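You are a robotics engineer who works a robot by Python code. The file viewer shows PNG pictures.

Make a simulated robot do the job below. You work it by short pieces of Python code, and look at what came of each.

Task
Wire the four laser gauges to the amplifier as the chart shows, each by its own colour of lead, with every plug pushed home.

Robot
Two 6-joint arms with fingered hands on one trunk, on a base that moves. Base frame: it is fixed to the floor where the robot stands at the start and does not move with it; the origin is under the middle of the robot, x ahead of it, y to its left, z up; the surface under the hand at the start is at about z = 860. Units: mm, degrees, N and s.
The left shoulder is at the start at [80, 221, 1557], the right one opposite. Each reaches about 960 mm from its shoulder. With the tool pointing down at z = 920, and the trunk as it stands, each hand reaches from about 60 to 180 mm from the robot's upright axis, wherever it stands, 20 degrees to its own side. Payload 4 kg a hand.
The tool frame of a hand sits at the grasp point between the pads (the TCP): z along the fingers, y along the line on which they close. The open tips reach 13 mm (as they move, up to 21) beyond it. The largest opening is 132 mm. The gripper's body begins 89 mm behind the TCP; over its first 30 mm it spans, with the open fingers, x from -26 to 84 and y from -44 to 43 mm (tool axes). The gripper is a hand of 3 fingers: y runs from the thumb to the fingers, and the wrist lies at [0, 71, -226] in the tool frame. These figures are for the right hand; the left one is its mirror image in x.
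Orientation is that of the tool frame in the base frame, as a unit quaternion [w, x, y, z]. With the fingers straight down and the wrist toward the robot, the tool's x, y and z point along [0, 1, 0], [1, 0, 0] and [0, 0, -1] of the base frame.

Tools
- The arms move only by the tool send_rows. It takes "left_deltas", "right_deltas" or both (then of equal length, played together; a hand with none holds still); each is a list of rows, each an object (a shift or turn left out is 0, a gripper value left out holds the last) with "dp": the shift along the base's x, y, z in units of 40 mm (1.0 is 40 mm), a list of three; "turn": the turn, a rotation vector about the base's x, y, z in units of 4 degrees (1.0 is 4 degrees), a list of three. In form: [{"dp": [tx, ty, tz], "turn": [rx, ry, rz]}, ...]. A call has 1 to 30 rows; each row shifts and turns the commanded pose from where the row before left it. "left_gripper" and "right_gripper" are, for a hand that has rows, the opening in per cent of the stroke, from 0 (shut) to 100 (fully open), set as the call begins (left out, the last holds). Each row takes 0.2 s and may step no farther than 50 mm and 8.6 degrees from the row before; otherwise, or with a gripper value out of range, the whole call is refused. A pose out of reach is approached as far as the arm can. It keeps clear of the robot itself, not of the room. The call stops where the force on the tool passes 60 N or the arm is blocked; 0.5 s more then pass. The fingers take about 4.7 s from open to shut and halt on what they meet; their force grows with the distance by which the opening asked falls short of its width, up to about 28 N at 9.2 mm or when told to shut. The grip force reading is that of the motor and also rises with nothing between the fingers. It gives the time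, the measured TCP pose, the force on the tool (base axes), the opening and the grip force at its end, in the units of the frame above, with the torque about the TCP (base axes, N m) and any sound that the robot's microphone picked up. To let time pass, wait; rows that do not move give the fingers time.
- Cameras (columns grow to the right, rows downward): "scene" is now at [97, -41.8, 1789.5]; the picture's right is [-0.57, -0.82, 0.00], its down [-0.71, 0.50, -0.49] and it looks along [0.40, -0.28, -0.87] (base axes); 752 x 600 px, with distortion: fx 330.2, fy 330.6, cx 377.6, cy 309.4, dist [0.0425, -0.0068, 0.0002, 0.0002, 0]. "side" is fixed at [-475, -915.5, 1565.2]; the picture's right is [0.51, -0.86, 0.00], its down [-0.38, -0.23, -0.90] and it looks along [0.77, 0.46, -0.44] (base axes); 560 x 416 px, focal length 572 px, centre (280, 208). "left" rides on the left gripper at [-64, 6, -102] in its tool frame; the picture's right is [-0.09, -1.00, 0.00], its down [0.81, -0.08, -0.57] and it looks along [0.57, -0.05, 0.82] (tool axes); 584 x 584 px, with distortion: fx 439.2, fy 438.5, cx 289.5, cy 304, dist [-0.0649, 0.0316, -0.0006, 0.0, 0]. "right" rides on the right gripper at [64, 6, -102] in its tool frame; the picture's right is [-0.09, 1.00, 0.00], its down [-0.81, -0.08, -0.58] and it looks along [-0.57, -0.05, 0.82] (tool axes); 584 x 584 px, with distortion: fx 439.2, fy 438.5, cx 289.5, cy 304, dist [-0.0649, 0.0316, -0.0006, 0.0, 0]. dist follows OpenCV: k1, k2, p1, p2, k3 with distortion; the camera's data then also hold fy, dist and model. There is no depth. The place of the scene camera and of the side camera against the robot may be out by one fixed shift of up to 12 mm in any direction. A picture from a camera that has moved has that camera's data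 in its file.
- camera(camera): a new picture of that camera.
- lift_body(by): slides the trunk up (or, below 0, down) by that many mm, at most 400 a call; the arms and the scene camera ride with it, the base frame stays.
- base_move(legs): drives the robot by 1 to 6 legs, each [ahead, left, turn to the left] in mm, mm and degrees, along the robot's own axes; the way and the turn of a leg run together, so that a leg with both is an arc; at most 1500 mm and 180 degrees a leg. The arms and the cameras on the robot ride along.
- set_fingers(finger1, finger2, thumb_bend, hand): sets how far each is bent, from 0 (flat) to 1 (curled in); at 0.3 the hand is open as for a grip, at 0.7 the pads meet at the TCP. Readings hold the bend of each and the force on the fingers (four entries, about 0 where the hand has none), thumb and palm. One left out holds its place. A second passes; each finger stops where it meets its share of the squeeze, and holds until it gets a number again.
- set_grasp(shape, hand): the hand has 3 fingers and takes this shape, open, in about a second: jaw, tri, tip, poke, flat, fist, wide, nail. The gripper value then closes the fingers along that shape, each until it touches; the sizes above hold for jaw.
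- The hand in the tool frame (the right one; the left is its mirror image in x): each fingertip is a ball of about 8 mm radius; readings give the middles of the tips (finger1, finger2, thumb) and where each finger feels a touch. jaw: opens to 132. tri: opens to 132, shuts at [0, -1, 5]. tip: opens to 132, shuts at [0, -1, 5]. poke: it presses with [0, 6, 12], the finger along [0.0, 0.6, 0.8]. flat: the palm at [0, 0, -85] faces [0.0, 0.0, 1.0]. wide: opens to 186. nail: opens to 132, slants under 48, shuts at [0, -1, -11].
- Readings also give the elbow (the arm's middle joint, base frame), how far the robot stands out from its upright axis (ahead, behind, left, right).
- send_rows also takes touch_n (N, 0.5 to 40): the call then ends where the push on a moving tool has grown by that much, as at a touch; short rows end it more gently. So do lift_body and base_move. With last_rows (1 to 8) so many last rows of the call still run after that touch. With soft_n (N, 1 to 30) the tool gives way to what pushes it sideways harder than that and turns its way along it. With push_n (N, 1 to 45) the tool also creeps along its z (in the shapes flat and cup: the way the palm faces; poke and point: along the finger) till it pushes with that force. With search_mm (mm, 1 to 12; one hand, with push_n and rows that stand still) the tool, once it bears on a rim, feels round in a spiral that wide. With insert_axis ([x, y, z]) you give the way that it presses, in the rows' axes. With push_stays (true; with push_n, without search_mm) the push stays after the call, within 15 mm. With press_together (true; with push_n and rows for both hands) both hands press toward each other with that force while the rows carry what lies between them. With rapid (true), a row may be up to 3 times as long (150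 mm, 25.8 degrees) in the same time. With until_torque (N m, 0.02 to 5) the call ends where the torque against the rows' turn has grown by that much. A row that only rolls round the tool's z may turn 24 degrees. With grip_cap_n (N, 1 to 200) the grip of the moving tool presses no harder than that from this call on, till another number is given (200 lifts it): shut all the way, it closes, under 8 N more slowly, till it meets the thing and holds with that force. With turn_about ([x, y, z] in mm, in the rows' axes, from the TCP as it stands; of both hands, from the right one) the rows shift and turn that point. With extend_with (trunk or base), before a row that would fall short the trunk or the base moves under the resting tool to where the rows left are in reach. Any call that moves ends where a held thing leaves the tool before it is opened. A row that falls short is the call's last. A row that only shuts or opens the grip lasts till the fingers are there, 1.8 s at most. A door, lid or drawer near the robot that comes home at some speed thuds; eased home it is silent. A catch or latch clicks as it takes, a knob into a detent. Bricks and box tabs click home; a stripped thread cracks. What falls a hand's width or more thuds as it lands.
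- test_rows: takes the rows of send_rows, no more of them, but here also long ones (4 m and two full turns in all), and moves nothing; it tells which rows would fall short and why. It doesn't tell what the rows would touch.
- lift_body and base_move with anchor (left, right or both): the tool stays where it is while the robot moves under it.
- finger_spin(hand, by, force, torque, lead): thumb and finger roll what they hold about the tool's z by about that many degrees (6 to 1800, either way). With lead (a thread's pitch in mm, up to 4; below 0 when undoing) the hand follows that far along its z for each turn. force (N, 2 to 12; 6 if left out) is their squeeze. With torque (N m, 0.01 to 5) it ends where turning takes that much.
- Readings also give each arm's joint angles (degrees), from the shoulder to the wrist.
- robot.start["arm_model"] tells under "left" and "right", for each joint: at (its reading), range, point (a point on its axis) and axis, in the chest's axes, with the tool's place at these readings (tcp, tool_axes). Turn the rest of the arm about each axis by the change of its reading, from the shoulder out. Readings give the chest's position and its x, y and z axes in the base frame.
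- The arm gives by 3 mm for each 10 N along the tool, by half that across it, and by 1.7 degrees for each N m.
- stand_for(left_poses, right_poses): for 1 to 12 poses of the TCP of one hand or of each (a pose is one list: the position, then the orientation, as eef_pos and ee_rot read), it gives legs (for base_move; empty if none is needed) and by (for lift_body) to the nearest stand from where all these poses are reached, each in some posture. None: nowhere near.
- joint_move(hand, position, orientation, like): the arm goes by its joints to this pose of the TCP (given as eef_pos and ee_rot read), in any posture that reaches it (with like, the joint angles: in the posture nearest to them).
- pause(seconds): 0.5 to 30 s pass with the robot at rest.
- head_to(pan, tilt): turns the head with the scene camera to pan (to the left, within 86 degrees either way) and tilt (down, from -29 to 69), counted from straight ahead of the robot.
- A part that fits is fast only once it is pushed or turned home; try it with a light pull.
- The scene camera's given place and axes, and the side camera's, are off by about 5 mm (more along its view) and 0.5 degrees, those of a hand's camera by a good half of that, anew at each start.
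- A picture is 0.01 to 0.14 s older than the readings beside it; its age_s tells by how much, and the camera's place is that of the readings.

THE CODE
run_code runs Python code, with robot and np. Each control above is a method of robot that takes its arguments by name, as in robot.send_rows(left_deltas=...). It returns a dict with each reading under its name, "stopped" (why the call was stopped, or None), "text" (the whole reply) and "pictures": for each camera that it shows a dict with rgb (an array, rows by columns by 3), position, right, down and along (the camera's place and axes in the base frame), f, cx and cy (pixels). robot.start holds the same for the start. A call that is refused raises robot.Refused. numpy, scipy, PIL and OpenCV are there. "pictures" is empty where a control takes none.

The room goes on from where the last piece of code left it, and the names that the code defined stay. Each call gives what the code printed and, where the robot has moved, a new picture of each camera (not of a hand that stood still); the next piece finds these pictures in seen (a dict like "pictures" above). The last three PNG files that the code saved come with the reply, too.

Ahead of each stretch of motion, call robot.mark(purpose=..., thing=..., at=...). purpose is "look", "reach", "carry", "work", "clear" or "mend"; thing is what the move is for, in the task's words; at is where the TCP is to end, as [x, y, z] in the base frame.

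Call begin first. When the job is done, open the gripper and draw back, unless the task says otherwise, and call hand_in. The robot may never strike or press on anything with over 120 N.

Request:
begin()

```text
The code runs in /workdir/runs/start0.
clock: 0.0
left_eef_pos: [601.2, 221.7, 941.8]
left_ee_rot: [-0.001, 0.707, 0.707, -0.001]
left_force: [-0.4, -0.1, -0.2]
left_moment: [-0.01, -0.01, 0.01]
left_width: 132.0
left_grip_force: 0.2
left_shape: jaw
left_bend: [0.3, 0.3, 0.3]
left_finger forces: [0.0, 0.0, 0.0, 0.0, 0.1, 0.0]
left_fingertips: [[-11.8, 73.7, 4.5], [11.6, 73.5, 5.2], [0.3, -74.6, 3.7]]
left_joint angles: [0.0, 38.9, 0.0, 37.2, 0.0, -115.9, 0.0]
left_elbow: [343.5, 221.8, 1288.4]
right_eef_pos: [584.4, -91.3, 942.4]
right_ee_rot: [-0.001, 0.707, 0.707, 0.0]
right_force: [-0.2, -0.1, -0.2]
right_moment: [0.01, 0.0, -0.02]
right_width: 132.1
right_grip_force: 0.0
right_shape: jaw
right_bend: [0.3, 0.3, 0.3]
right_finger forces: [0.0, 0.1, 0.0, 0.0, 0.1, 0.0]
right_fingertips: [[11.9, 74.3, 4.3], [-12.9, 74.2, 4.8], [-0.8, -75.0, 4.2]]
right_joint angles: [-12.7, 38.0, 0.0, 39.0, 9.0, -115.9, 13.8]
right_elbow: [334.5, -162.1, 1286.7]
trunk travel left (down, up): [-809.0, 31.0]
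robot x, y, heading: [1.3, -6.0, 0.1]
stands out: [727.0, 290.0, 293.0, 306.0]
chest position: [5.1, 1.0, 1557.8]
chest axes: [[1.0, 0.0, -0.0035], [0.0, 1.0, -0.0003], [0.0035, 0.0003, 1.0]]
head pan, tilt: [-35.0, 60.3]
at 0 s; pictures: scene, right, left, side
```

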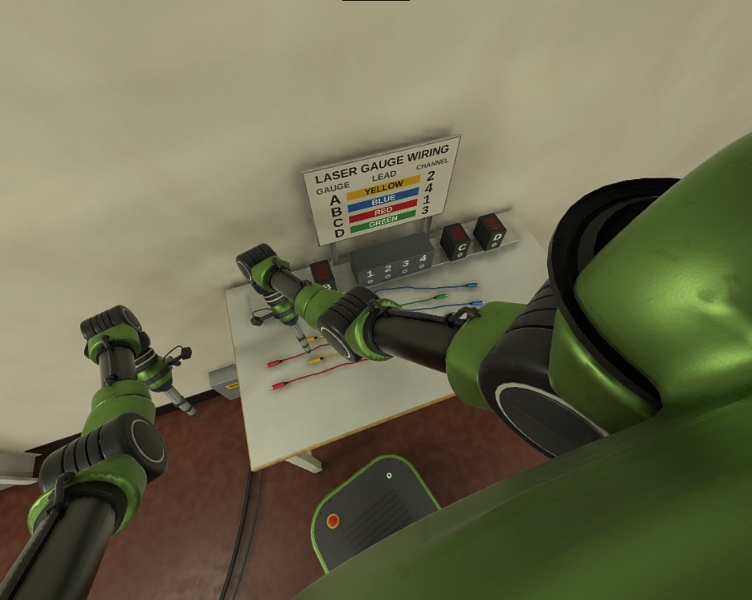

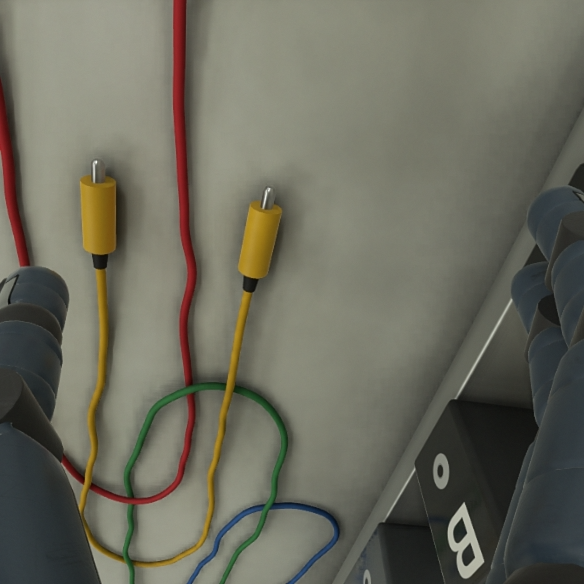

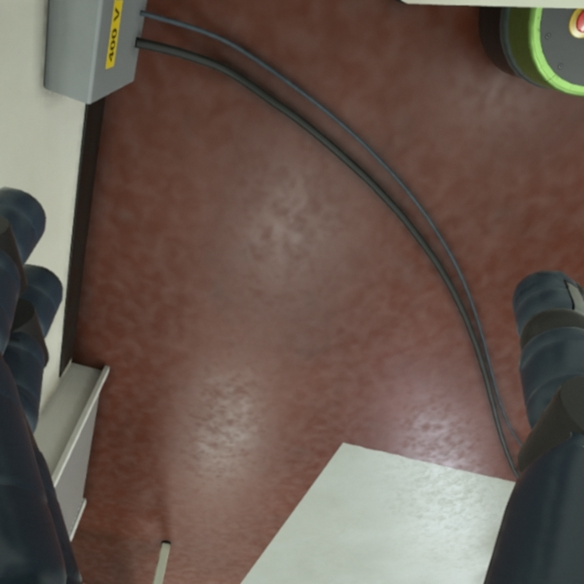

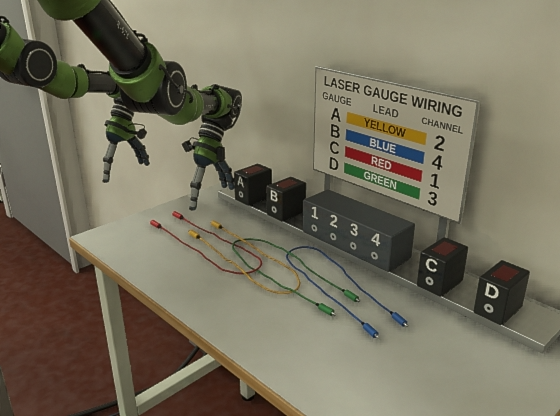

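```python
import cv2, json
from PIL import Image
print(robot.start.keys())
P=robot.start['pictures']
for k,v in P.items():
    print(k,{a:(b if a!='rgb' else b.shape) for a,b in v.items()})
print(json.dumps(robot.start['arm_model'],indent=0)[:5000])
def crop(p,box,s,name):
    im=Image.fromarray(p['rgb']).crop(box)
    im=im.resize((int(im.width*s),int(im.height*s)),Image.BICUBIC); im.save(name)
crop(P['scene'],(220,120,560,420),4,'a.png')
crop(P['side'],(130,50,560,360),3,'b.png')
```

```text
dict_keys(['stopped', 'text', 'clock', 'left_eef_pos', 'left_ee_rot', 'left_force', 'left_moment', 'left_width', 'left_grip_force', 'left_shape', 'left_bend', 'left_finger forces', 'left_fingertips', 'left_joint angles', 'left_elbow', 'right_eef_pos', 'right_ee_rot', 'right_force', 'right_moment', 'right_width', 'right_grip_force', 'right_shape', 'right_bend', 'right_finger forces', 'right_fingertips', 'right_joint angles', 'right_elbow', 'trunk travel left (down, up)', 'robot x, y, heading', 'stands out', 'chest position', 'chest axes', 'head pan, tilt', 'pictures', 'arm_model'])
scene {'position': array([  97. ,  -41.8, 1789.5]), 'right': array([-0.5735, -0.8192,  0.0023]), 'down': array([-0.7131,  0.4979, -0.4937]), 'along': array([ 0.4033, -0.2848, -0.8697]), 'f': 330.2, 'cx': 377.6, 'cy': 309.4, 'fy': 330.6, 'dist': array([ 0.0425, -0.0068,  0.0002,  0.0002,  0.    ]), 'model': 'radial', 'age_s': 0.038, 'rgb': (600, 752, 3)}
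right {'position': array([ 590.9,  -28. , 1043.2]), 'right': array([ 0.9957, -0.0928, -0.0019]), 'down': array([-0.0749, -0.8144,  0.5754]), 'along': array([-0.0549, -0.5728, -0.8179]), 'f': 439.2, 'cx': 289.5, 'cy': 304.0, 'fy': 438.5, 'dist': array([-0.0649,  0.0316, -0.0006,  0.    ,  0.    ]), 'model': 'radial', 'age_s': 0.033, 'rgb': (584, 584, 3)}
left {'position': array([ 606.9,  155.7, 1043.3]), 'right': array([-0.9958, -0.092 ,  0.0018]), 'down': array([-0.0743,  0.8146,  0.5753]), 'along': array([-0.0545,  0.5728, -0.8179]), 'f': 439.2, 'cx': 289.5, 'cy': 304.0, 'fy': 438.5, 'dist': array([-0.0649,  0.0316, -0.0006,  0.    ,  0.    ]), 'model': 'radial', 'age_s': 0.054, 'rgb': (584, 584, 3)}
side {'position': array([-475. , -915.5, 1565.2]), 'right': array([ 0.5099, -0.8602,  0.    ]), 'down': array([-0.3822, -0.2265, -0.8959]), 'along': array([ 0.7707,  0.4568, -0.4443]), 'f': 571.5, 'cx': 280.0, 'cy': 208.0, 'age_s': 0.09, 'rgb': (416, 560, 3)}
{
"left": {
"at": [
0.0,
38.87,
0.0,
37.18,
0.0,
-115.93,
0.01
],
"range": [
[
-107.0,
107.0
],
[
-66.0,
124.0
],
[
0.0,
0.0
],
[
2.0,
147.0
],
[
-164.0,
164.0
],
[
-115.0,
115.0
],
[
-172.0,
172.0
]
],
"point": [
[
74.1,
220.3,
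104.1
],
[
74.5,
220.3,
0.5
],
[
145.4,
220.3,
-86.9
],
[
340.3,
220.4,
-266.7
],
[
437.6,
220.4,
-329.6
],
[
663.5,
220.4,
-384.9
],
[
618.8,
220.4,
-438.7
]
],
"axis": [
[
-0.0035,
-0.0003,
1.0
],
[
0.0,
-1.0,
-0.0003
],
[
0.0,
0.0,
0.0
],
[
0.0,
-1.0,
-0.0003
],
[
-0.9713,
-0.0001,
0.2377
],
[
0.0,
-1.0,
-0.0004
],
[
0.6384,
-0.0003,
0.7697
]
],
"slides": [
false,
false,
false,
false,
false,
false,
false
],
"tcp": [
594.1,
220.5,
-610.9
],
"tool_axes": [
[
0.0,
1.0,
0.0004
],
[
1.0,
0.0,
0.0057
],
[
0.0057,
0.0004,
-1.0
]
]
},
"right": {
"at": [
-12.68,
37.95,
0.0,
39.03,
8.99,
-115.87,
13.75
],
"range": [
[
-107.0,
107.0
],
[
-66.0,
124.0
],
[
0.0,
0.0
],
[
2.0,
147.0
],
[
-164.0,
164.0
],
[
-115.0,
115.0
],
[
-172.0,
172.0
]
],
"point": [
[
74.1,
-221.4,
103.9
],
[
74.5,
-221.4,
0.3
],
[
142.3,
-206.1,
-88.1
],
[
329.6,
-164.1,
-271.1
],
[
425.6,
-142.5,
-332.4
],
[
646.8,
-92.7,
-384.0
],
[
602.1,
-92.7,
-437.9
]
],
"axis": [
[
0.0035,
0.0003,
-1.0
],
[
0.2196,
-0.9756,
0.0004
],
[
0.0,
0.0,
0.0
],
[
0.2196,
-0.9756,
0.0004
],
[
0.9513,
0.214,
-0.2218
],
[
0.1831,
-0.9713,
-0.152
],
[
-0.6382,
0.0002,
-0.7699
]
],
"slides": [
false,
false,
false,
false,
false,
false,
false
],
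"tcp": [
577.4,
-92.7,
-610.0
],
"tool_axes": [
[
-0.0001,
1.0,
0.0003
],
[
1.0,
0.0001,
0.006
],
[
0.006,
0.0003,
-1.0
]
]
}
}
at 0 s; pictures: a.png, b.png
```

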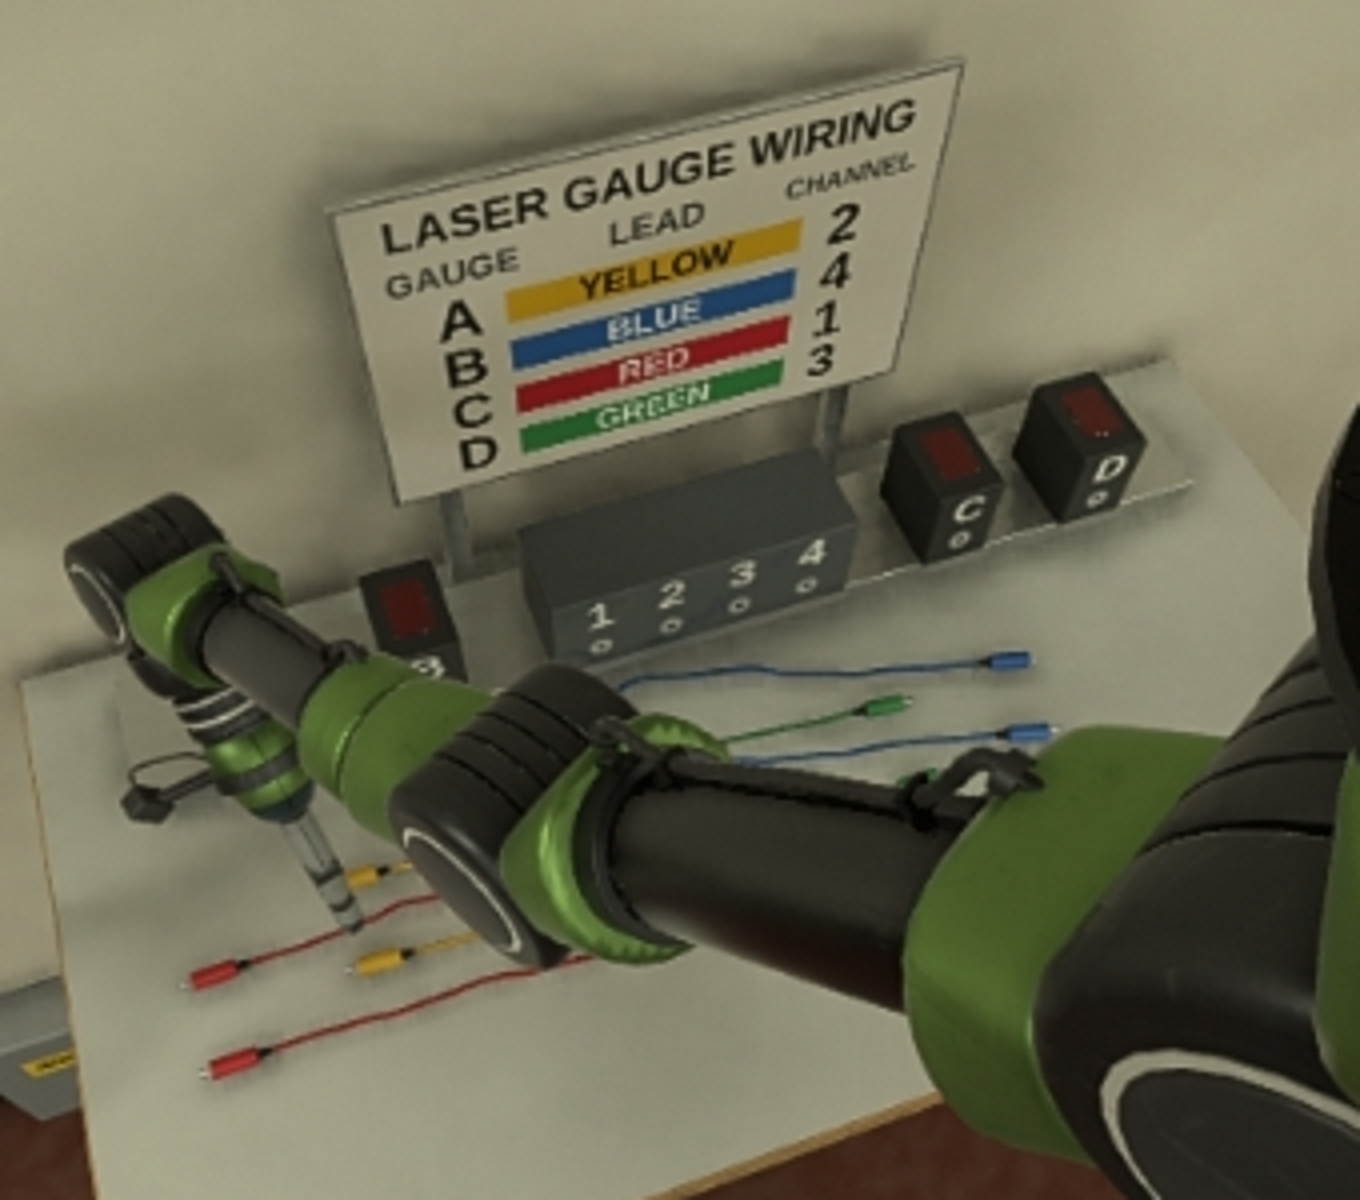

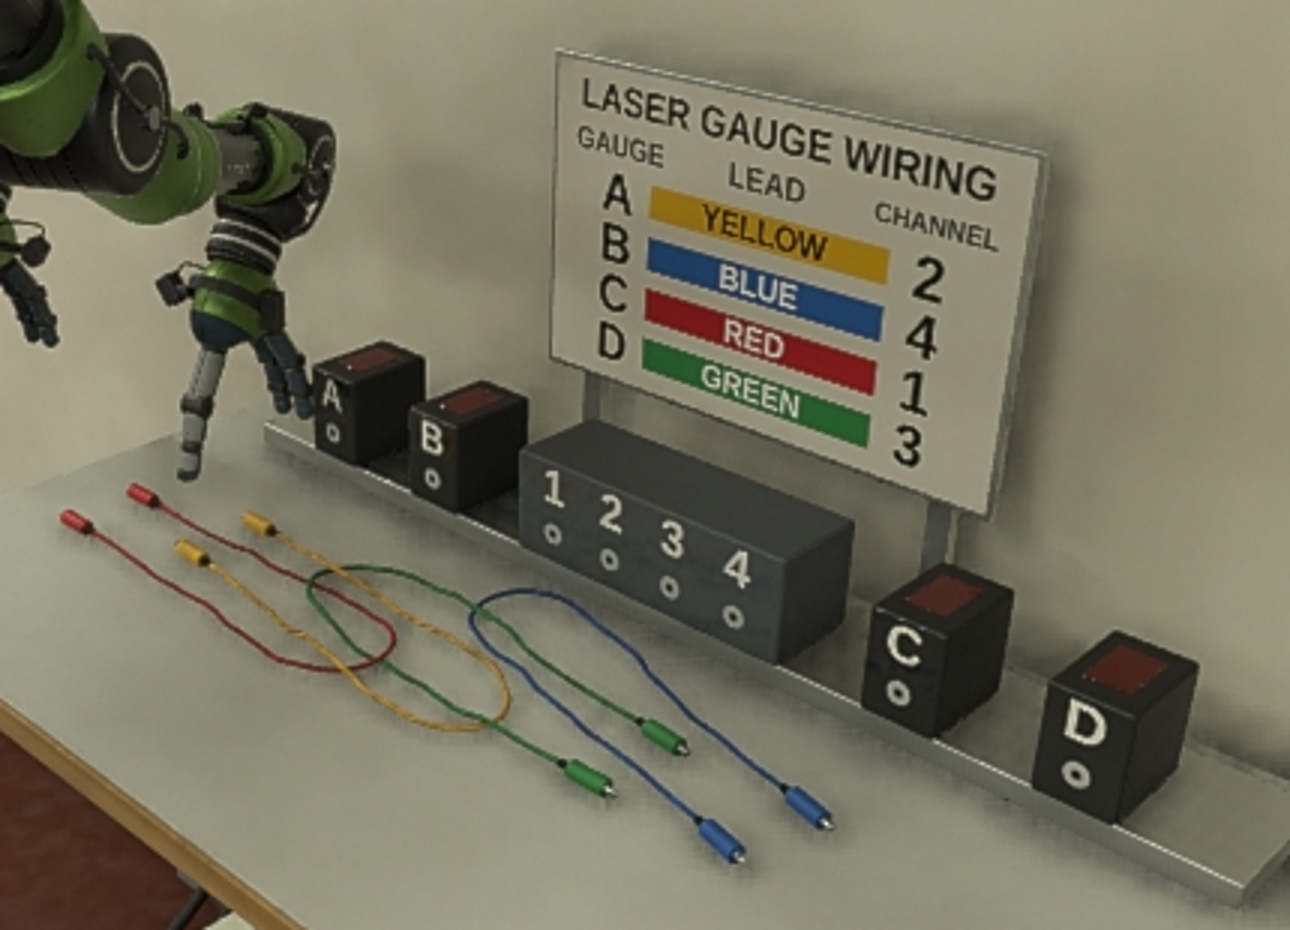

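```python
from scipy.spatial.transform import Rotation as Rot
from scipy.optimize import least_squares
np.set_printoptions(precision=2,suppress=True,linewidth=160)
def KD(p):
    K=np.array([[p['f'],0,p['cx']],[0,p.get('fy',p['f']),p['cy']],[0,0,1.]])
    return K,np.array(p.get('dist',np.zeros(5)),float)
def Rc(p): 
    M=np.array([p['right'],p['down'],p['along']],float).T
    u,s,vt=np.linalg.svd(M); return u@vt
def ray(p,uv):
    K,D=KD(p)
    x=cv2.undistortPointsIter(np.array([[uv]],float),K,D,None,None,(3,50,1e-9))[0,0]
    d=Rc(p)@np.array([x[0],x[1],1.]); return np.array(p['position'],float),d/np.linalg.norm(d)
def onz(p,uv,z):
    o,d=ray(p,uv); return o+d*(z-o[2])/d[2]
def proj(p,X):
    K,D=KD(p); X=np.atleast_2d(np.array(X,float))
    Y=(X-np.array(p['position']))@Rc(p)
    return cv2.projectPoints(Y,np.zeros(3),np.zeros(3),K,D)[0][:,0,:].squeeze()
def tri(obs):
    A=np.zeros((3,3));b=np.zeros(3);rs=[]
    for p,uv in obs:
        o,d=ray(p,uv);M=np.eye(3)-np.outer(d,d);A+=M;b+=M@o;rs.append((o,M))
    X=np.linalg.solve(A,b); return X,[round(float(np.linalg.norm(M@(X-o))),1) for o,M in rs]
sc=lambda x,y:(220+x/4-.5,120+y/4-.5)
sd=lambda x,y:(130+x/3-.5,50+y/3-.5)
pts={'1':((601,646),(553,534)),'2':((671,625),(609,560)),'3':((739,605),(669,587)),'4':((806,585),(733,617)),'C':((960,540),(898,692)),'D':((1097,498),(1076,774)),
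'red1':((215,974),(142,495)),'red2':((234,1064),(76,521)),'yel2':((380,961),(192,552)),'blue1':((1011,661),(806,805)),'blue2':((1028,733),(720,839)),'gr1':((886,706),(662,735))}
for k,(a,b) in pts.items():
    print(k,*tri([(P['scene'],sc(*a)),(P['side'],sd(*b))]))
print('yel2',tri([(P['scene'],sc(380,961)),(P['side'],sd(192,552)),(P['right'],(98.5,215))]))
print('yel1',tri([(P['side'],sd(258,523)),(P['right'],(260,241))]))
print('B',tri([(P['side'],sd(432,478)),(P['right'],(441,471))]))
for uv in [(98.5,215),(260,241),(97,160),(98,180),(99,252),(100,269),(81,215),(116,215),(269,188),(265,207),(254,275)]:
    print(uv,onz(P['right'],uv,867))
print(onz(P['side'],sd(333,432),890),onz(P['side'],sd(432,478),890))
crop(P['right'],(0,100,584,584),2.4,'a.png')
```

```text
1 [ 604.45 -368.92  913.45] [1.2, 1.2]
2 [ 588.44 -426.56  913.94] [1.0, 1.0]
3 [ 573.02 -483.94  914.11] [1.3, 1.3]
4 [ 557.94 -541.83  913.36] [1.3, 1.3]
C [ 520.39 -676.6   914.51] [1.9, 1.9]
D [ 487.34 -802.03  914.33] [1.7, 1.7]
red1 [547.83   9.22 875.73] [0.1, 0.1]
red2 [481.02  27.35 874.92] [0.8, 0.8]
yel2 [488.51 -93.29 875.1 ] [0.4, 0.4]
blue1 [ 418.79 -652.28  877.19] [1.5, 1.5]
blue2 [ 360.41 -616.87  875.18] [1.4, 1.4]
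gr1 [ 444.09 -539.07  876.88] [1.0, 1.0]
yel2 (array([495.58, -93.02, 868.45]), [4.2, 5.2, 6.5])
yel1 (array([ 566.77, -109.18,  872.96]), [4.7, 4.7])
B (array([ 648.73, -230.64,  911.15]), [1.0, 1.0])
(98.5, 215) [500.78 -96.66 867.  ]
(260, 241) [ 569.16 -115.93  867.  ]
(97, 160) [508.18 -73.32 867.  ]
(98, 180) [505.81 -81.45 867.  ]
(99, 252) [ 494.84 -114.38  867.  ]
(100, 269) [ 492.24 -123.22  867.  ]
(81, 215) [493.05 -95.87 867.  ]
(116, 215) [508.47 -97.44 867.  ]
(269, 188) [576.07 -91.92 867.  ]
(265, 207) [ 573.38 -100.11  867.  ]
(254, 275) [ 564.03 -133.29  867.  ]
[718.49 -79.38 890.  ] [ 683.18 -208.97  890.  ]
at 0 s; pictures: a.png
```

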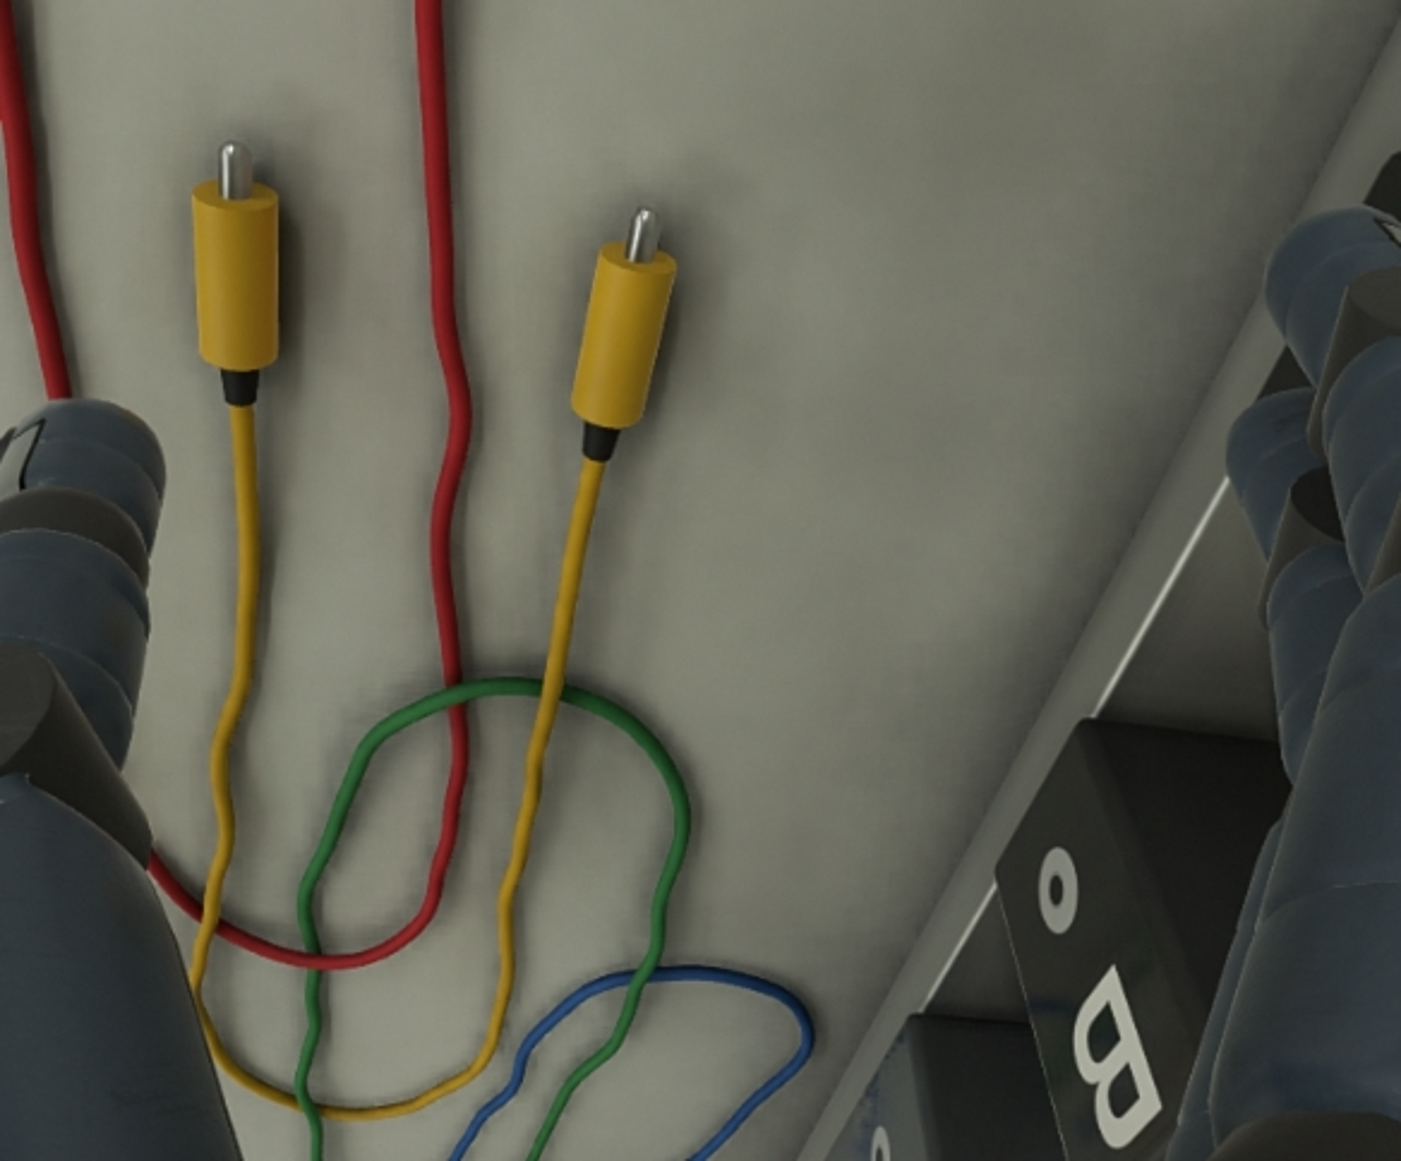

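```python
O=np.array([581,-455,0.]); ang=np.radians(-15.1)
n=np.array([np.cos(ang),np.sin(ang),0]); v=np.array([-np.sin(ang),np.cos(ang),0]); Z=np.array([0,0,1.])
def T(X): X=np.array(X,float)-O; return np.stack([X@n,X@v,X@Z],-1)
def W(u,vv,z): return O+n*u+v*vv+Z*z
pts2={'chartTL':((328,210),(556,50)),'chartTR':((963,62),(1046,155)),'chartBL':((398,505),(550,358)),'chartBR':((893,371),(988,517)),
'ampTFL':((547,612),(521,447)),'ampTFR':((857,522),(785,560)),'ampTBR':((815,447),(854,520)),'ampTBL':((518,528),(590,421)),'CTFR':((1002,480),(940,636)),'CTFL':((936,499),(873,609))}
for k,(a,b) in {**pts,**pts2}.items():
    X,e=tri([(P['scene'],sc(*a)),(P['side'],sd(*b))]); print(k,X,T(X),e)
for uv in [(252,470),(455,395),(225,290)]: print('table',T(onz(P['scene'],uv,866)))
# top-down ortho
def ortho(p,z,ur=(-400,150),vr=(-500,560),s=1.4):
    us=np.arange(ur[1],ur[0],-1/s); vs=np.arange(vr[1],vr[0],-1/s)
    U,V=np.meshgrid(us,vs,indexing='ij')
    X=O+U[...,None]*n+V[...,None]*v+Z*z
    Y=(X.reshape(-1,3)-p['position'])@Rc(p)
    uv=proj(p,X.reshape(-1,3)); bad=(Y[:,2]<1)|(np.hypot(Y[:,0],Y[:,1])>1.6*Y[:,2]); uv[bad]=-10
    uv=uv.reshape(U.shape+(2,)).astype(np.float32)
    im=cv2.remap(np.ascontiguousarray(p['rgb']),uv[...,0],uv[...,1],cv2.INTER_CUBIC)
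    for uu in range(int(np.ceil(ur[0]/100))*100,ur[1],100):
        y=int((ur[1]-uu)*s); cv2.line(im,(0,y),(im.shape[1],y),(255,255,255),1); cv2.putText(im,str(uu),(2,y-2),0,.45,(0,0,255),1)
    for vv in range(int(np.ceil(vr[0]/100))*100,vr[1],100):
        x=int((vr[1]-vv)*s); cv2.line(im,(x,0),(x,im.shape[0]),(255,255,255),1); cv2.putText(im,str(vv),(x+2,12),0,.45,(0,0,255),1)
    return im
def avg(cam,k=6):
    ps=[robot.camera(camera=cam)['pictures'][cam] for i in range(k)]
    p=dict(ps[-1]); p['rgbf']=np.mean([q['rgb'].astype(np.float32) for q in ps],0); p['rgb']=p['rgbf'].round().astype(np.uint8); return p
S0={c:avg(c) for c in ['side','scene','right']}
Image.fromarray(ortho(S0['side'],870)).save('a.png')
Image.fromarray(ortho(S0['right'],862)).save('b.png')
crop(S0['side'],(140,195,420,350),5,'c.png')
print(S0['right']['position'],P['right']['position'])
```

```text
1 [ 604.45 -368.92  913.45] [  0.21  89.21 913.45] [1.2, 1.2]
2 [ 588.44 -426.56  913.94] [ -0.23  29.4  913.94] [1.0, 1.0]
3 [ 573.02 -483.94  914.11] [ -0.16 -30.02 914.11] [1.3, 1.3]
4 [ 557.94 -541.83  913.36] [  0.35 -89.84 913.36] [1.3, 1.3]
C [ 520.39 -676.6   914.51] [  -0.79 -229.74  914.51] [1.9, 1.9]
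D [ 487.34 -802.03  914.33] [  -0.03 -359.44  914.33] [1.7, 1.7]
red1 [547.83   9.22 875.73] [-152.96  439.55  875.73] [0.1, 0.1]
red2 [481.02  27.35 874.92] [-222.18  439.65  874.92] [0.8, 0.8]
yel2 [488.51 -93.29 875.1 ] [-183.52  325.12  875.1 ] [0.4, 0.4]
blue1 [ 418.79 -652.28  877.19] [-105.22 -232.73  877.19] [1.5, 1.5]
blue2 [ 360.41 -616.87  875.18] [-170.81 -213.75  875.18] [1.4, 1.4]
gr1 [ 444.09 -539.07  876.88] [-110.28 -116.83  876.88] [1.0, 1.0]
chartTL [ 755.66 -282.8  1259.95] [ 123.77  211.76 1259.95] [0.7, 0.7]
chartTR [ 649.09 -692.91 1257.94] [ 127.72 -211.96 1257.94] [2.0, 2.0]
chartBL [ 756.9  -284.14  993.46] [125.31 210.78 993.46] [0.9, 0.9]
chartBR [ 646.38 -692.21  995.36] [ 124.92 -211.99  995.36] [2.6, 2.6]
ampTFL [ 618.45 -330.42  975.01] [  3.7  130.04 975.01] [1.8, 1.8]
ampTFR [ 551.25 -578.72  974.61] [   3.5  -127.2   974.61] [1.6, 1.6]
ampTBR [ 631.59 -601.    975.3 ] [  86.88 -127.78  975.3 ] [2.4, 2.4]
ampTBL [ 697.51 -354.59  974.07] [ 86.33 127.29 974.07] [0.6, 0.6]
CTFR [ 517.22 -701.41  970.86] [   2.61 -254.51  970.86] [1.1, 1.1]
CTFL [ 536.36 -649.89  965.37] [   7.68 -199.79  965.37] [0.3, 0.3]
table [-408.43  543.    866.  ]
table [-414.13  -17.45  866.  ]
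table [156.81 540.33 866.  ]
[ 590.9  -28.  1043.2] [ 590.9  -28.  1043.2]
at 0 s; pictures: a.png, b.png, c.png
```

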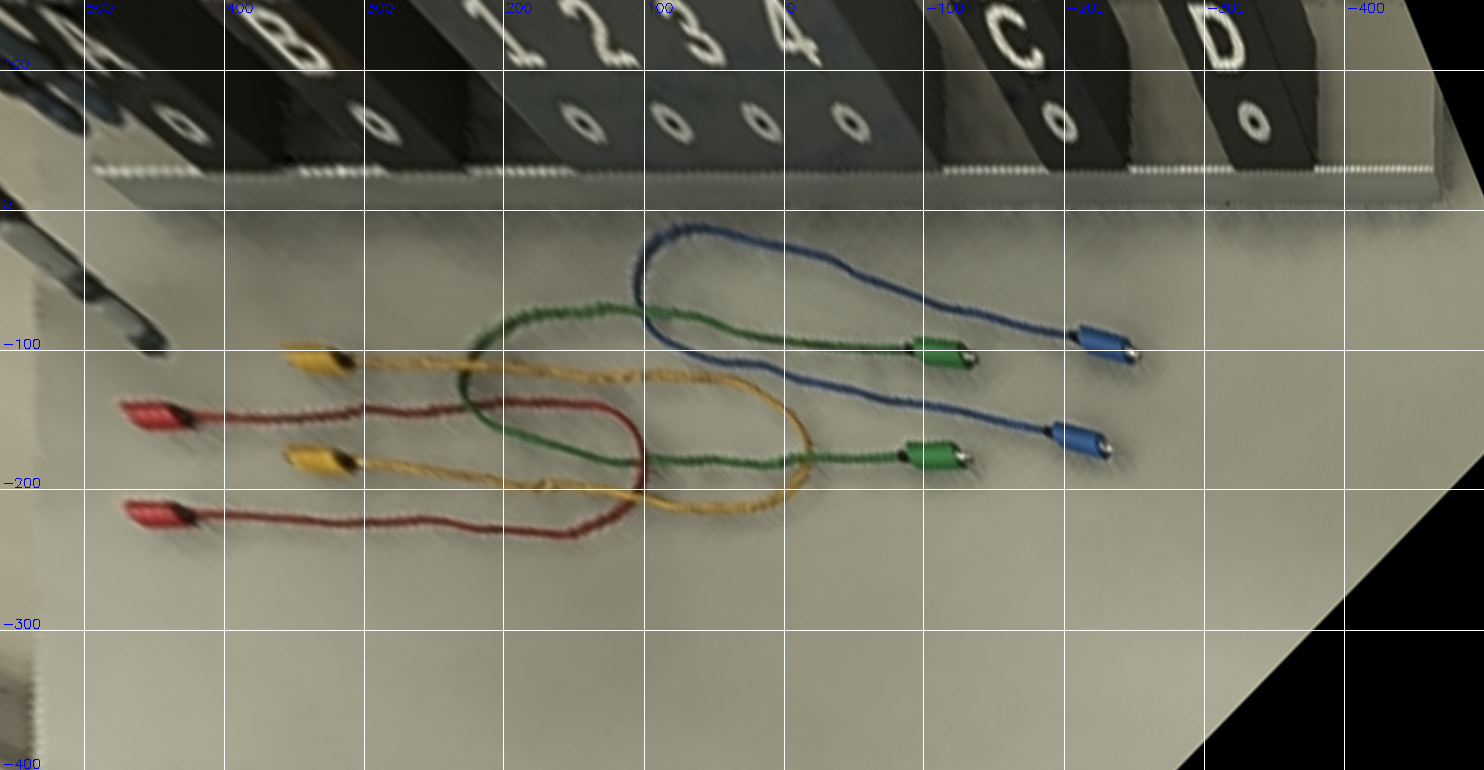

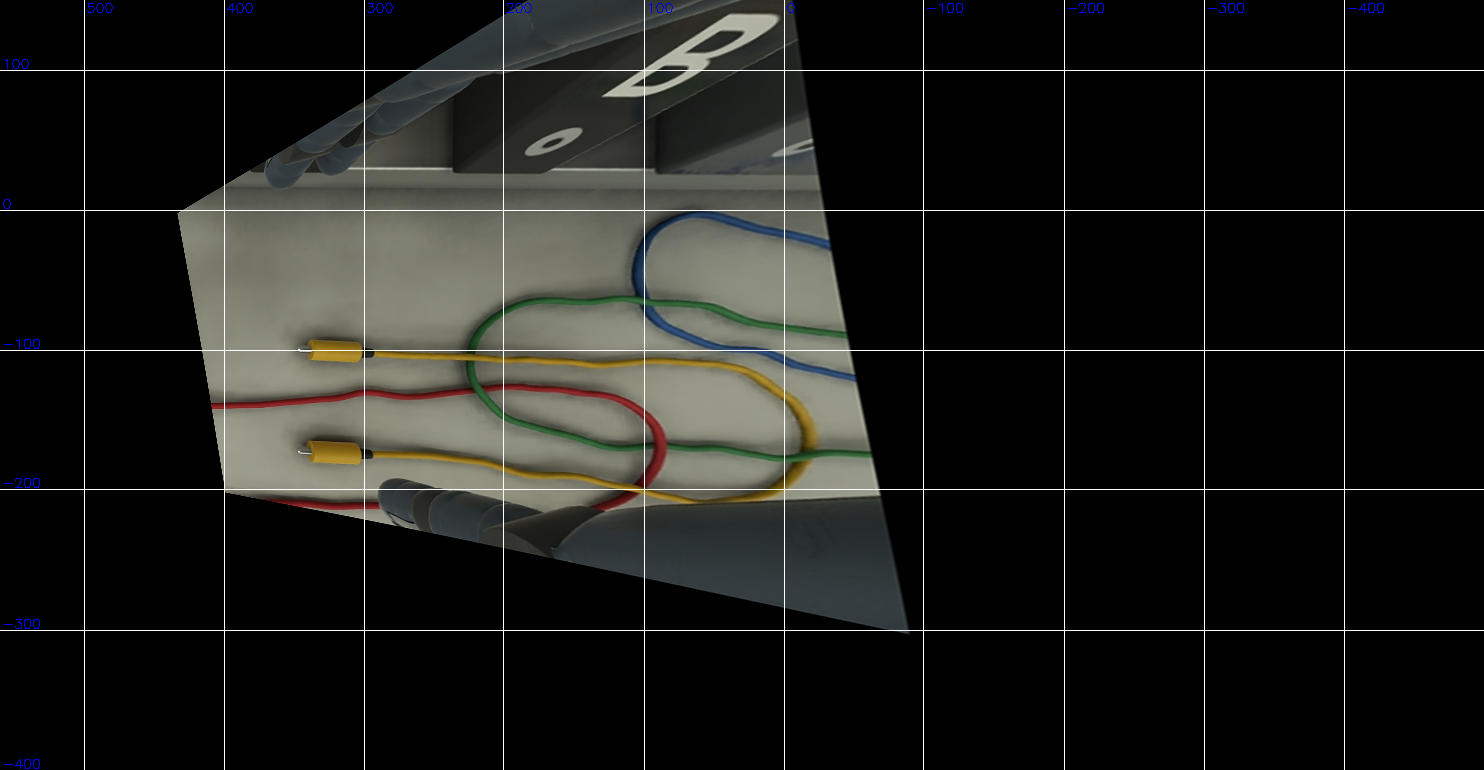

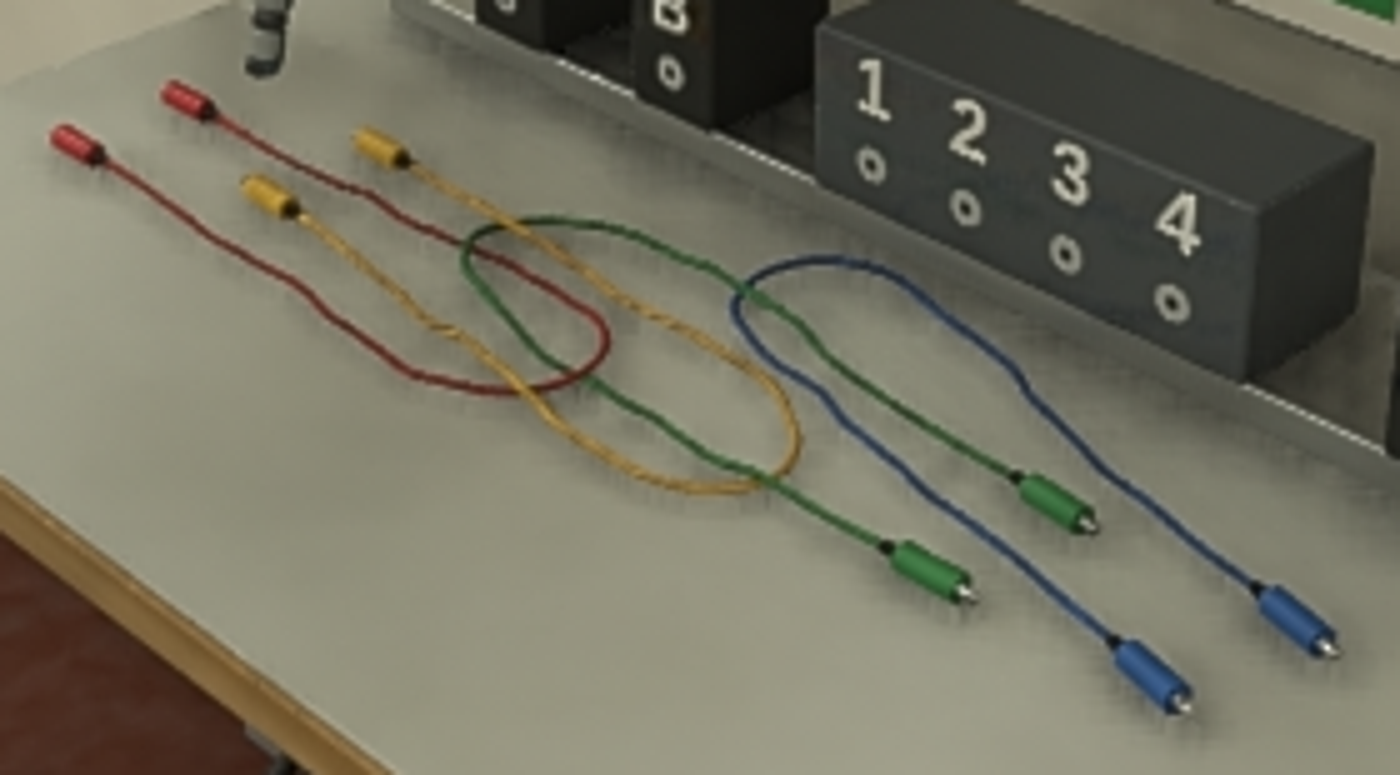

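```python
AM=robot.start['arm_model']
def fk(q,hand='right',chest=None,axes=None):
    m=AM[hand]; R=np.eye(3); t=np.zeros(3); pts=[]
    chest=np.array(robot.start['chest position'] if chest is None else chest); A=np.array(robot.start['chest axes'] if axes is None else axes).T
    for i in range(7):
        p=np.array(m['point'][i]); a=np.array(m['axis'][i]); pts.append(chest+A@(R@p+t))
        Ri=Rot.from_rotvec(a*np.radians(q[i]-m['at'][i])).as_matrix()
        t=R@(p-Ri@p)+t; R=R@Ri
    return chest+A@(R@np.array(m['tcp'])+t), A@R@np.array(m['tool_axes']).T, np.array(pts)
def ik(p,R,q0,hand='right',**kw):
    idx=[0,1,3,4,5,6]; rg=np.array(AM[hand]['range'])[idx]
    def f(x):
        q=np.zeros(7);q[idx]=x;pp,RR,_=fk(q,hand,**kw)
        return np.r_[pp-p,200*Rot.from_matrix(RR@R.T).as_rotvec()]
    r=least_squares(f,np.clip(np.array(q0)[idx],rg[:,0]-.9,rg[:,1]+.9),bounds=(rg[:,0]-1,rg[:,1]+1))
    q=np.zeros(7);q[idx]=r.x;return q,np.linalg.norm(r.fun)
def Rpin(a,tilt=0,roll=0):
    # pin heading a (deg from n, + to the left); right hand: pin along -x
    d=Rot.from_rotvec(Z*np.radians(a)).apply(n); x=-d; z=-Z; y=np.cross(z,x)
    R=np.array([x,y,z]).T
    R=Rot.from_rotvec(-y*np.radians(tilt)).as_matrix()@R
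    return Rot.from_rotvec(d*np.radians(roll)).as_matrix()@R
print(Rpin(0,10))
q0=robot.start['right_joint angles']
for dz in [0,-120]:
    ch=np.array(robot.start['chest position'])+[0,0,dz]
    print('dz',dz)
    q=q0
    for a in range(-75,91,15):
        q,e=ik(W(-100,322,940),Rpin(a),q,chest=ch); print(a,q.round(),round(e,1))
        if a==0: qi=q
    ql=q
    for nm,u_,v_ in [('Y1',-100,322),('Y2',-172,322),('R1',-140,437),('R2',-210,437)]:
        q,e=ik(W(u_,v_,873),Rpin(90),ql,chest=ch); print(nm,q.round(),round(e,1))
    for nm,u_,v_ in [('G1',-95,-115),('G2',-168,-111),('B1',-90,-233),('B2',-157,-215)]:
        q,e=ik(W(u_,v_,873),Rpin(-100),q0,chest=ch); print(nm,q.round(),round(e,1),T(fk(q,chest=ch)[2][5]))
    for v_ in [360,230,90,30,-30,-90,-230,-360]:
        q,e=ik(W(-12,v_,912),Rpin(0),qi,chest=ch); print(v_,q.round(),round(e,1),T(fk(q,chest=ch)[2][5]))
```

```text
[[-0.95  0.26  0.17]
 [ 0.26  0.97 -0.05]
 [-0.17 -0.   -0.98]]
dz 0
-75 [ -10.   36.    0.   40.    8. -116.   11.] 7.5
-60 [ -12.   37.    0.   38.   -2. -116.   -3.] 8.4
-45 [ -14.   35.    0.   42.  -11. -116.  -17.] 6.2
-30 [ -16.   32.    0.   49.  -20. -116.  -32.] 0.0
-15 [ -17.   29.    0.   53.  -28. -112.  -46.] 0.0
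0 [ -19.   26.    0.   58.  -34. -106.  -60.] 0.0
15 [-19.  23.   0.  63. -38. -99. -72.] 0.0
30 [-20.  19.   0.  68. -40. -92. -85.] 0.0
45 [-20.  16.   0.  73. -40. -83. -97.] 0.0
60 [ -19.   13.    0.   77.  -37.  -74. -111.] 0.0
75 [ -18.   11.    0.   81.  -32.  -66. -125.] 0.0
90 [ -16.    9.    0.   83.  -23.  -58. -143.] 0.0
Y1 [ -16.   11.    0.   69.  -27.  -47. -136.] 0.0
Y2 [ -22.    1.    0.   81.  -29.  -52. -131.] 0.0
R1 [ -30.   18.    0.   59.  -36.  -52. -118.] 0.0
R2 [ -37.   10.    0.   70.  -36.  -59. -114.] 0.0
G1 [ 38.  45.   0.  12.  -9. -95. -11.] 5.2 [ -31.86 -124.56 1102.1 ]
G2 [  41.   22.    0.   52.  -11. -113.  -17.] 0.0 [ -98.31 -123.24 1098.58]
B1 [ 48.  47.   0.  12. -15. -89. -19.] 37.7 [ -64.87 -218.14 1121.39]
B2 [ 50.  45.   0.  12. -16. -93. -21.] 2.4 [ -90.07 -225.43 1100.21]
360 [-17.  50.   0.  12. -33. -82. -47.] 24.7 [ -40.15  410.18 1150.42]
230 [ -6.  38.   0.  33. -37. -88. -62.] 0.0 [ -12.03  300.76 1137.58]
90 [  8.  28.   0.  50. -40. -85. -77.] 0.0 [ -12.03  160.75 1137.58]
30 [ 15.  27.   0.  51. -41. -82. -82.] 0.0 [ -12.03  100.75 1137.58]
-30 [ 21.  28.   0.  50. -41. -77. -87.] 0.0 [ -12.03   40.75 1137.58]
-90 [ 27.  30.   0.  47. -41. -72. -91.] 0.0 [ -12.03  -19.25 1137.58]
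-230 [ 41.  49.   0.  12. -48. -51. -88.] 3.2 [ -16.22 -157.9  1138.8 ]
-360 [ 52.  50.   0.  12. -50. -39. -93.] 46.2 [ -66.18 -258.91 1152.28]
dz -120
-75 [ -10.   64.    0.    1.    7. -116.   11.] 56.5
-60 [ -12.   64.    0.    1.   -2. -116.   -3.] 55.9
-45 [ -14.   64.    0.    1.  -11. -116.  -16.] 57.4
-30 [ -16.   64.    0.    1.  -19. -114.  -29.] 61.5
-15 [ -17.   64.    0.    1.  -27. -110.  -42.] 67.9
0 [ -19.   63.    0.    1.  -33. -105.  -53.] 76.3
15 [ -20.   63.    0.    1.  -38. -100.  -65.] 86.3
30 [-21.  63.   0.   1. -41. -94. -77.] 97.5
45 [-21.  63.   0.   1. -42. -87. -89.] 109.3
60 [ -21.   63.    0.    1.  -41.  -79. -102.] 121.1
75 [ -19.   63.    0.    1.  -37.  -71. -117.] 132.1
90 [ -17.   63.    0.    1.  -28.  -64. -136.] 141.0
Y1 [ -18.   57.    0.    1.  -32.  -54. -130.] 119.5
Y2 [ -25.   55.    0.    1.  -36.  -63. -123.] 151.8
R1 [ -32.   58.    0.    1.  -40.  -58. -112.] 94.5
R2 [ -39.   56.    0.    1.  -42.  -66. -106.] 119.6
G1 [  38.   50.    0.   19.   -9. -116.  -14.] 39.4 [  24.05 -148.48 1071.3 ]
G2 [  41.   56.    0.    1.  -11. -112.  -15.] 75.1 [  -6.57 -167.09 1043.29]
B1 [  48.   47.    0.   30.  -16. -114.  -25.] 0.0 [ -20.31 -245.24 1098.58]
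B2 [  50.   45.    0.   29.  -18. -116.  -28.] 40.4 [ -47.16 -257.74 1068.93]
360 [-17.  64.   0.   1. -33. -92. -51.] 13.2 [   3.93  441.69 1131.46]
230 [ -6.  63.   0.   1. -37. -92. -61.] 47.7 [  51.27  328.83 1113.89]
90 [  8.  62.   0.   1. -41. -88. -72.] 68.0 [  84.86  179.32 1104.62]
30 [ 14.  62.   0.   1. -42. -84. -77.] 70.6 [  90.36  109.52 1104.91]
-30 [ 20.  62.   0.   1. -42. -80. -82.] 69.5 [  89.38   38.79 1107.66]
-90 [ 27.  63.   0.   1. -43. -76. -86.] 64.4 [  81.69  -30.83 1112.4 ]
-230 [ 40.  64.   0.   1. -43. -62. -95.] 37.9 [  40.52 -178.45 1126.97]
-360 [  51.   60.    0.   12.  -41.  -53. -106.] 1.4 [ -13.85 -288.18 1137.85]
at 0 s; pictures: none, as the robot has not moved
```

```python
def quat(R): q=Rot.from_matrix(R).as_quat(); return [q[3],q[0],q[1],q[2]]
def Rq(q): return Rot.from_quat([q[1],q[2],q[3],q[0]]).as_matrix()
poses={'Y1':(W(-100,322,873),Rpin(90)),'Y2':(W(-172,322,873),Rpin(90)),'R1':(W(-140,437,873),Rpin(90)),'R2':(W(-210,437,873),Rpin(90)),
'G1':(W(-95,-115,873),Rpin(-95)),'G2':(W(-168,-111,873),Rpin(-90)),'B1':(W(-90,-233,873),Rpin(-105)),'B2':(W(-157,-215,873),Rpin(-105)),
'G1h':(W(-95,-115,930),Rpin(-95)),'G2h':(W(-168,-111,930),Rpin(-90))}
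SV={'A':360,'B':230,'1':90,'2':30,'3':-30,'4':-90,'C':-230,'D':-360}
for k in 'A2D': poses[k]=(W(-12,SV[k],912),Rpin(0))
def ikm(p,R,**kw):
    best=None
    for q0 in ([0,25,0,55,-30,-85,-60],[40,25,0,55,-10,-100,-15],[-20,10,0,70,-30,-50,-130]):
        q,e=ik(p,R,q0,**kw)
        if best is None or e<best[1]-.1: best=(q,e)
    return best
c0=np.array(robot.start['chest position'])
for d in [(0,0,-40),(0,0,-70),(50,-80,0),(70,-80,0),(80,-120,20)]:
    print(d,T(c0+d))
    for k,(p,R) in poses.items():
        q,e=ikm(p,R,chest=c0+d); print('  ',k,q.round(),round(e,1))
r=robot.stand_for(right_poses=[list(map(float,list(p)+quat(R))) for k,(p,R) in poses.items() if k!='2'])
print(r['text'])
for uv,z in [((385,457),250),((385,457),350),((313,520),300),((410,462),300),((318,470),0)]:
    X=onz(P['scene'],uv,z); print(uv,z,X,T(X))
crop(S0['scene'],(200,380,500,600),4,'a.png')
crop(S0['scene'],(70,290,230,430),7,'b.png')
```

```text
(0, 0, -40) [-674.81  290.23 1517.8 ]
   Y1 [ -16.    9.    0.   78.  -24.  -54. -140.] 0.0
   Y2 [ -22.   -0.    0.   89.  -27.  -58. -135.] 0.0
   R1 [ -30.   16.    0.   69.  -32.  -59. -124.] 0.0
   R2 [ -37.    8.    0.   79.  -34.  -65. -119.] 0.0
   G1 [  38.   35.    0.   38.  -12. -111.  -18.] 0.0
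   G2 [  40.   19.    0.   64.  -18. -116.  -29.] 13.8
   B1 [ 49.  50.   0.  12. -12. -96. -16.] 22.9
   B2 [  51.   35.    0.   39.  -14. -111.  -21.] 0.0
   G1h [  38.   41.    0.   33.  -13. -116.  -20.] 28.0
   G2h [  41.   12.    0.   80.  -20. -116.  -34.] 51.4
   A [-17.  53.   0.  12. -33. -87. -50.] 9.8
   2 [ 15.  25.   0.  62. -40. -88. -88.] 0.0
   D [ 51.  53.   0.  12. -46. -43. -98.] 29.2
(0, 0, -70) [-674.81  290.23 1487.8 ]
   Y1 [ -16.    9.    0.   84.  -23.  -59. -143.] 0.0
   Y2 [ -22.   -1.    0.   95.  -26.  -63. -138.] 0.0
   R1 [ -30.   15.    0.   75.  -31.  -63. -127.] 0.0
   R2 [ -37.    8.    0.   85.  -33.  -69. -122.] 0.0
   G1 [  38.   35.    0.   43.  -13. -116.  -20.] 9.2
   G2 [  41.   15.    0.   72.  -19. -116.  -32.] 34.7
   B1 [  49.   52.    0.   12.  -12. -100.  -17.] 11.9
   B2 [  51.   34.    0.   45.  -15. -116.  -23.] 7.6
   G1h [  38.   51.    0.   18.  -12. -116.  -19.] 42.8
   G2h [  41.    9.    0.   88.  -21. -116.  -36.] 68.1
   A [-17.  53.   0.  17. -33. -93. -53.] 0.0
   2 [ 15.  24.   0.  68. -40. -92. -91.] 0.0
   D [  51.   56.    0.   12.  -44.  -47. -101.] 17.8
(50, -80, 0) [-605.69  226.02 1557.8 ]
   Y1 [ -28.    8.    0.   73.  -33.  -54. -123.] 0.0
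   Y2 [ -36.    0.    0.   82.  -35.  -60. -117.] 0.0
   R1 [ -42.   20.    0.   57.  -39.  -58. -107.] 0.0
   R2 [ -49.   13.    0.   66.  -40.  -65. -103.] 0.0
   G1 [  34.   18.    0.   59.  -10. -116.  -15.] 0.0
   G2 [  36.    4.    0.   76.  -15. -116.  -24.] 9.6
   B1 [  47.   32.    0.   36.  -11. -107.  -16.] 0.0
   B2 [  49.   17.    0.   61.  -14. -115.  -21.] 0.0
   G1h [  34.   12.    0.   74.  -11. -116.  -18.] 41.4
   G2h [  37.   -2.    0.   92.  -16. -116.  -28.] 42.9
   A [-25.  49.   0.  12. -29. -87. -41.] 14.6
   2 [  7.  15.   0.  70. -40. -92. -80.] 0.0
   D [  50.   35.    0.   37.  -40.  -55. -106.] 0.0
(70, -80, 0) [-586.38  231.23 1557.8 ]
   Y1 [ -30.    5.    0.   76.  -33.  -56. -122.] 0.0
   Y2 [ -38.   -2.    0.   85.  -36.  -61. -115.] 0.0
   R1 [ -43.   17.    0.   61.  -39.  -60. -107.] 0.0
   R2 [ -51.   11.    0.   69.  -40.  -67. -102.] 0.0
   G1 [  35.   15.    0.   63.  -11. -116.  -17.] 3.4
   G2 [  38.    2.    0.   80.  -16. -116.  -26.] 9.5
   B1 [  49.   28.    0.   43.  -12. -109.  -19.] 0.0
   B2 [  51.   14.    0.   64.  -15. -116.  -23.] 0.0
   G1h [  36.    8.    0.   79.  -12. -116.  -20.] 43.3
   G2h [  39.   -5.    0.   94.  -17. -116.  -30.] 41.4
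   A [-26.  49.   0.  12. -29. -89. -41.] 4.5
   2 [  7.  11.   0.  75. -40. -92. -81.] 0.0
   D [  51.   32.    0.   44.  -39.  -56. -110.] 0.0
(80, -120, 20) [-566.31  195.21 1577.8 ]
   Y1 [ -35.    8.    0.   69.  -37.  -55. -114.] 0.0
   Y2 [ -44.    1.    0.   77.  -39.  -61. -107.] 0.0
   R1 [-47.  23.   0.  48. -42. -58. -98.] 0.0
   R2 [-55.  17.   0.  57. -42. -65. -94.] 0.0
   G1 [  32.   11.    0.   66.   -8. -116.  -12.] 0.0
   G2 [  33.   -2.    0.   80.  -13. -116.  -20.] 2.7
   B1 [  46.   22.    0.   50.  -11. -110.  -16.] 0.0
   B2 [  49.    9.    0.   68.  -13. -115.  -20.] 0.0
   G1h [  32.    4.    0.   82.   -9. -116.  -15.] 37.3
   G2h [  35.   -8.    0.   95.  -14. -116.  -24.] 34.8
   A [-30.  48.   0.  12. -27. -87. -37.] 18.2
   2 [  2.  10.   0.  74. -39. -93. -76.] 0.0
   D [  49.   24.    0.   52.  -39.  -58. -109.] 0.0
legs: None
by: None
(385, 457) 250 [ 202.87 -158.55  250.  ] [-442.3   187.71  250.  ]
(385, 457) 350 [ 195.99 -150.97  350.  ] [-450.92  193.24  350.  ]
(313, 520) 300 [181.78 191.38 300.  ] [-553.82  520.06  300.  ]
(410, 462) 300 [ 126.13 -227.72  300.  ] [-498.37  100.94  300.  ]
(318, 470) 0 [360.53 121.07   0.  ] [-362.93  498.75    0.  ]
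at 0 s; pictures: scene, side, a.png, b.png
```

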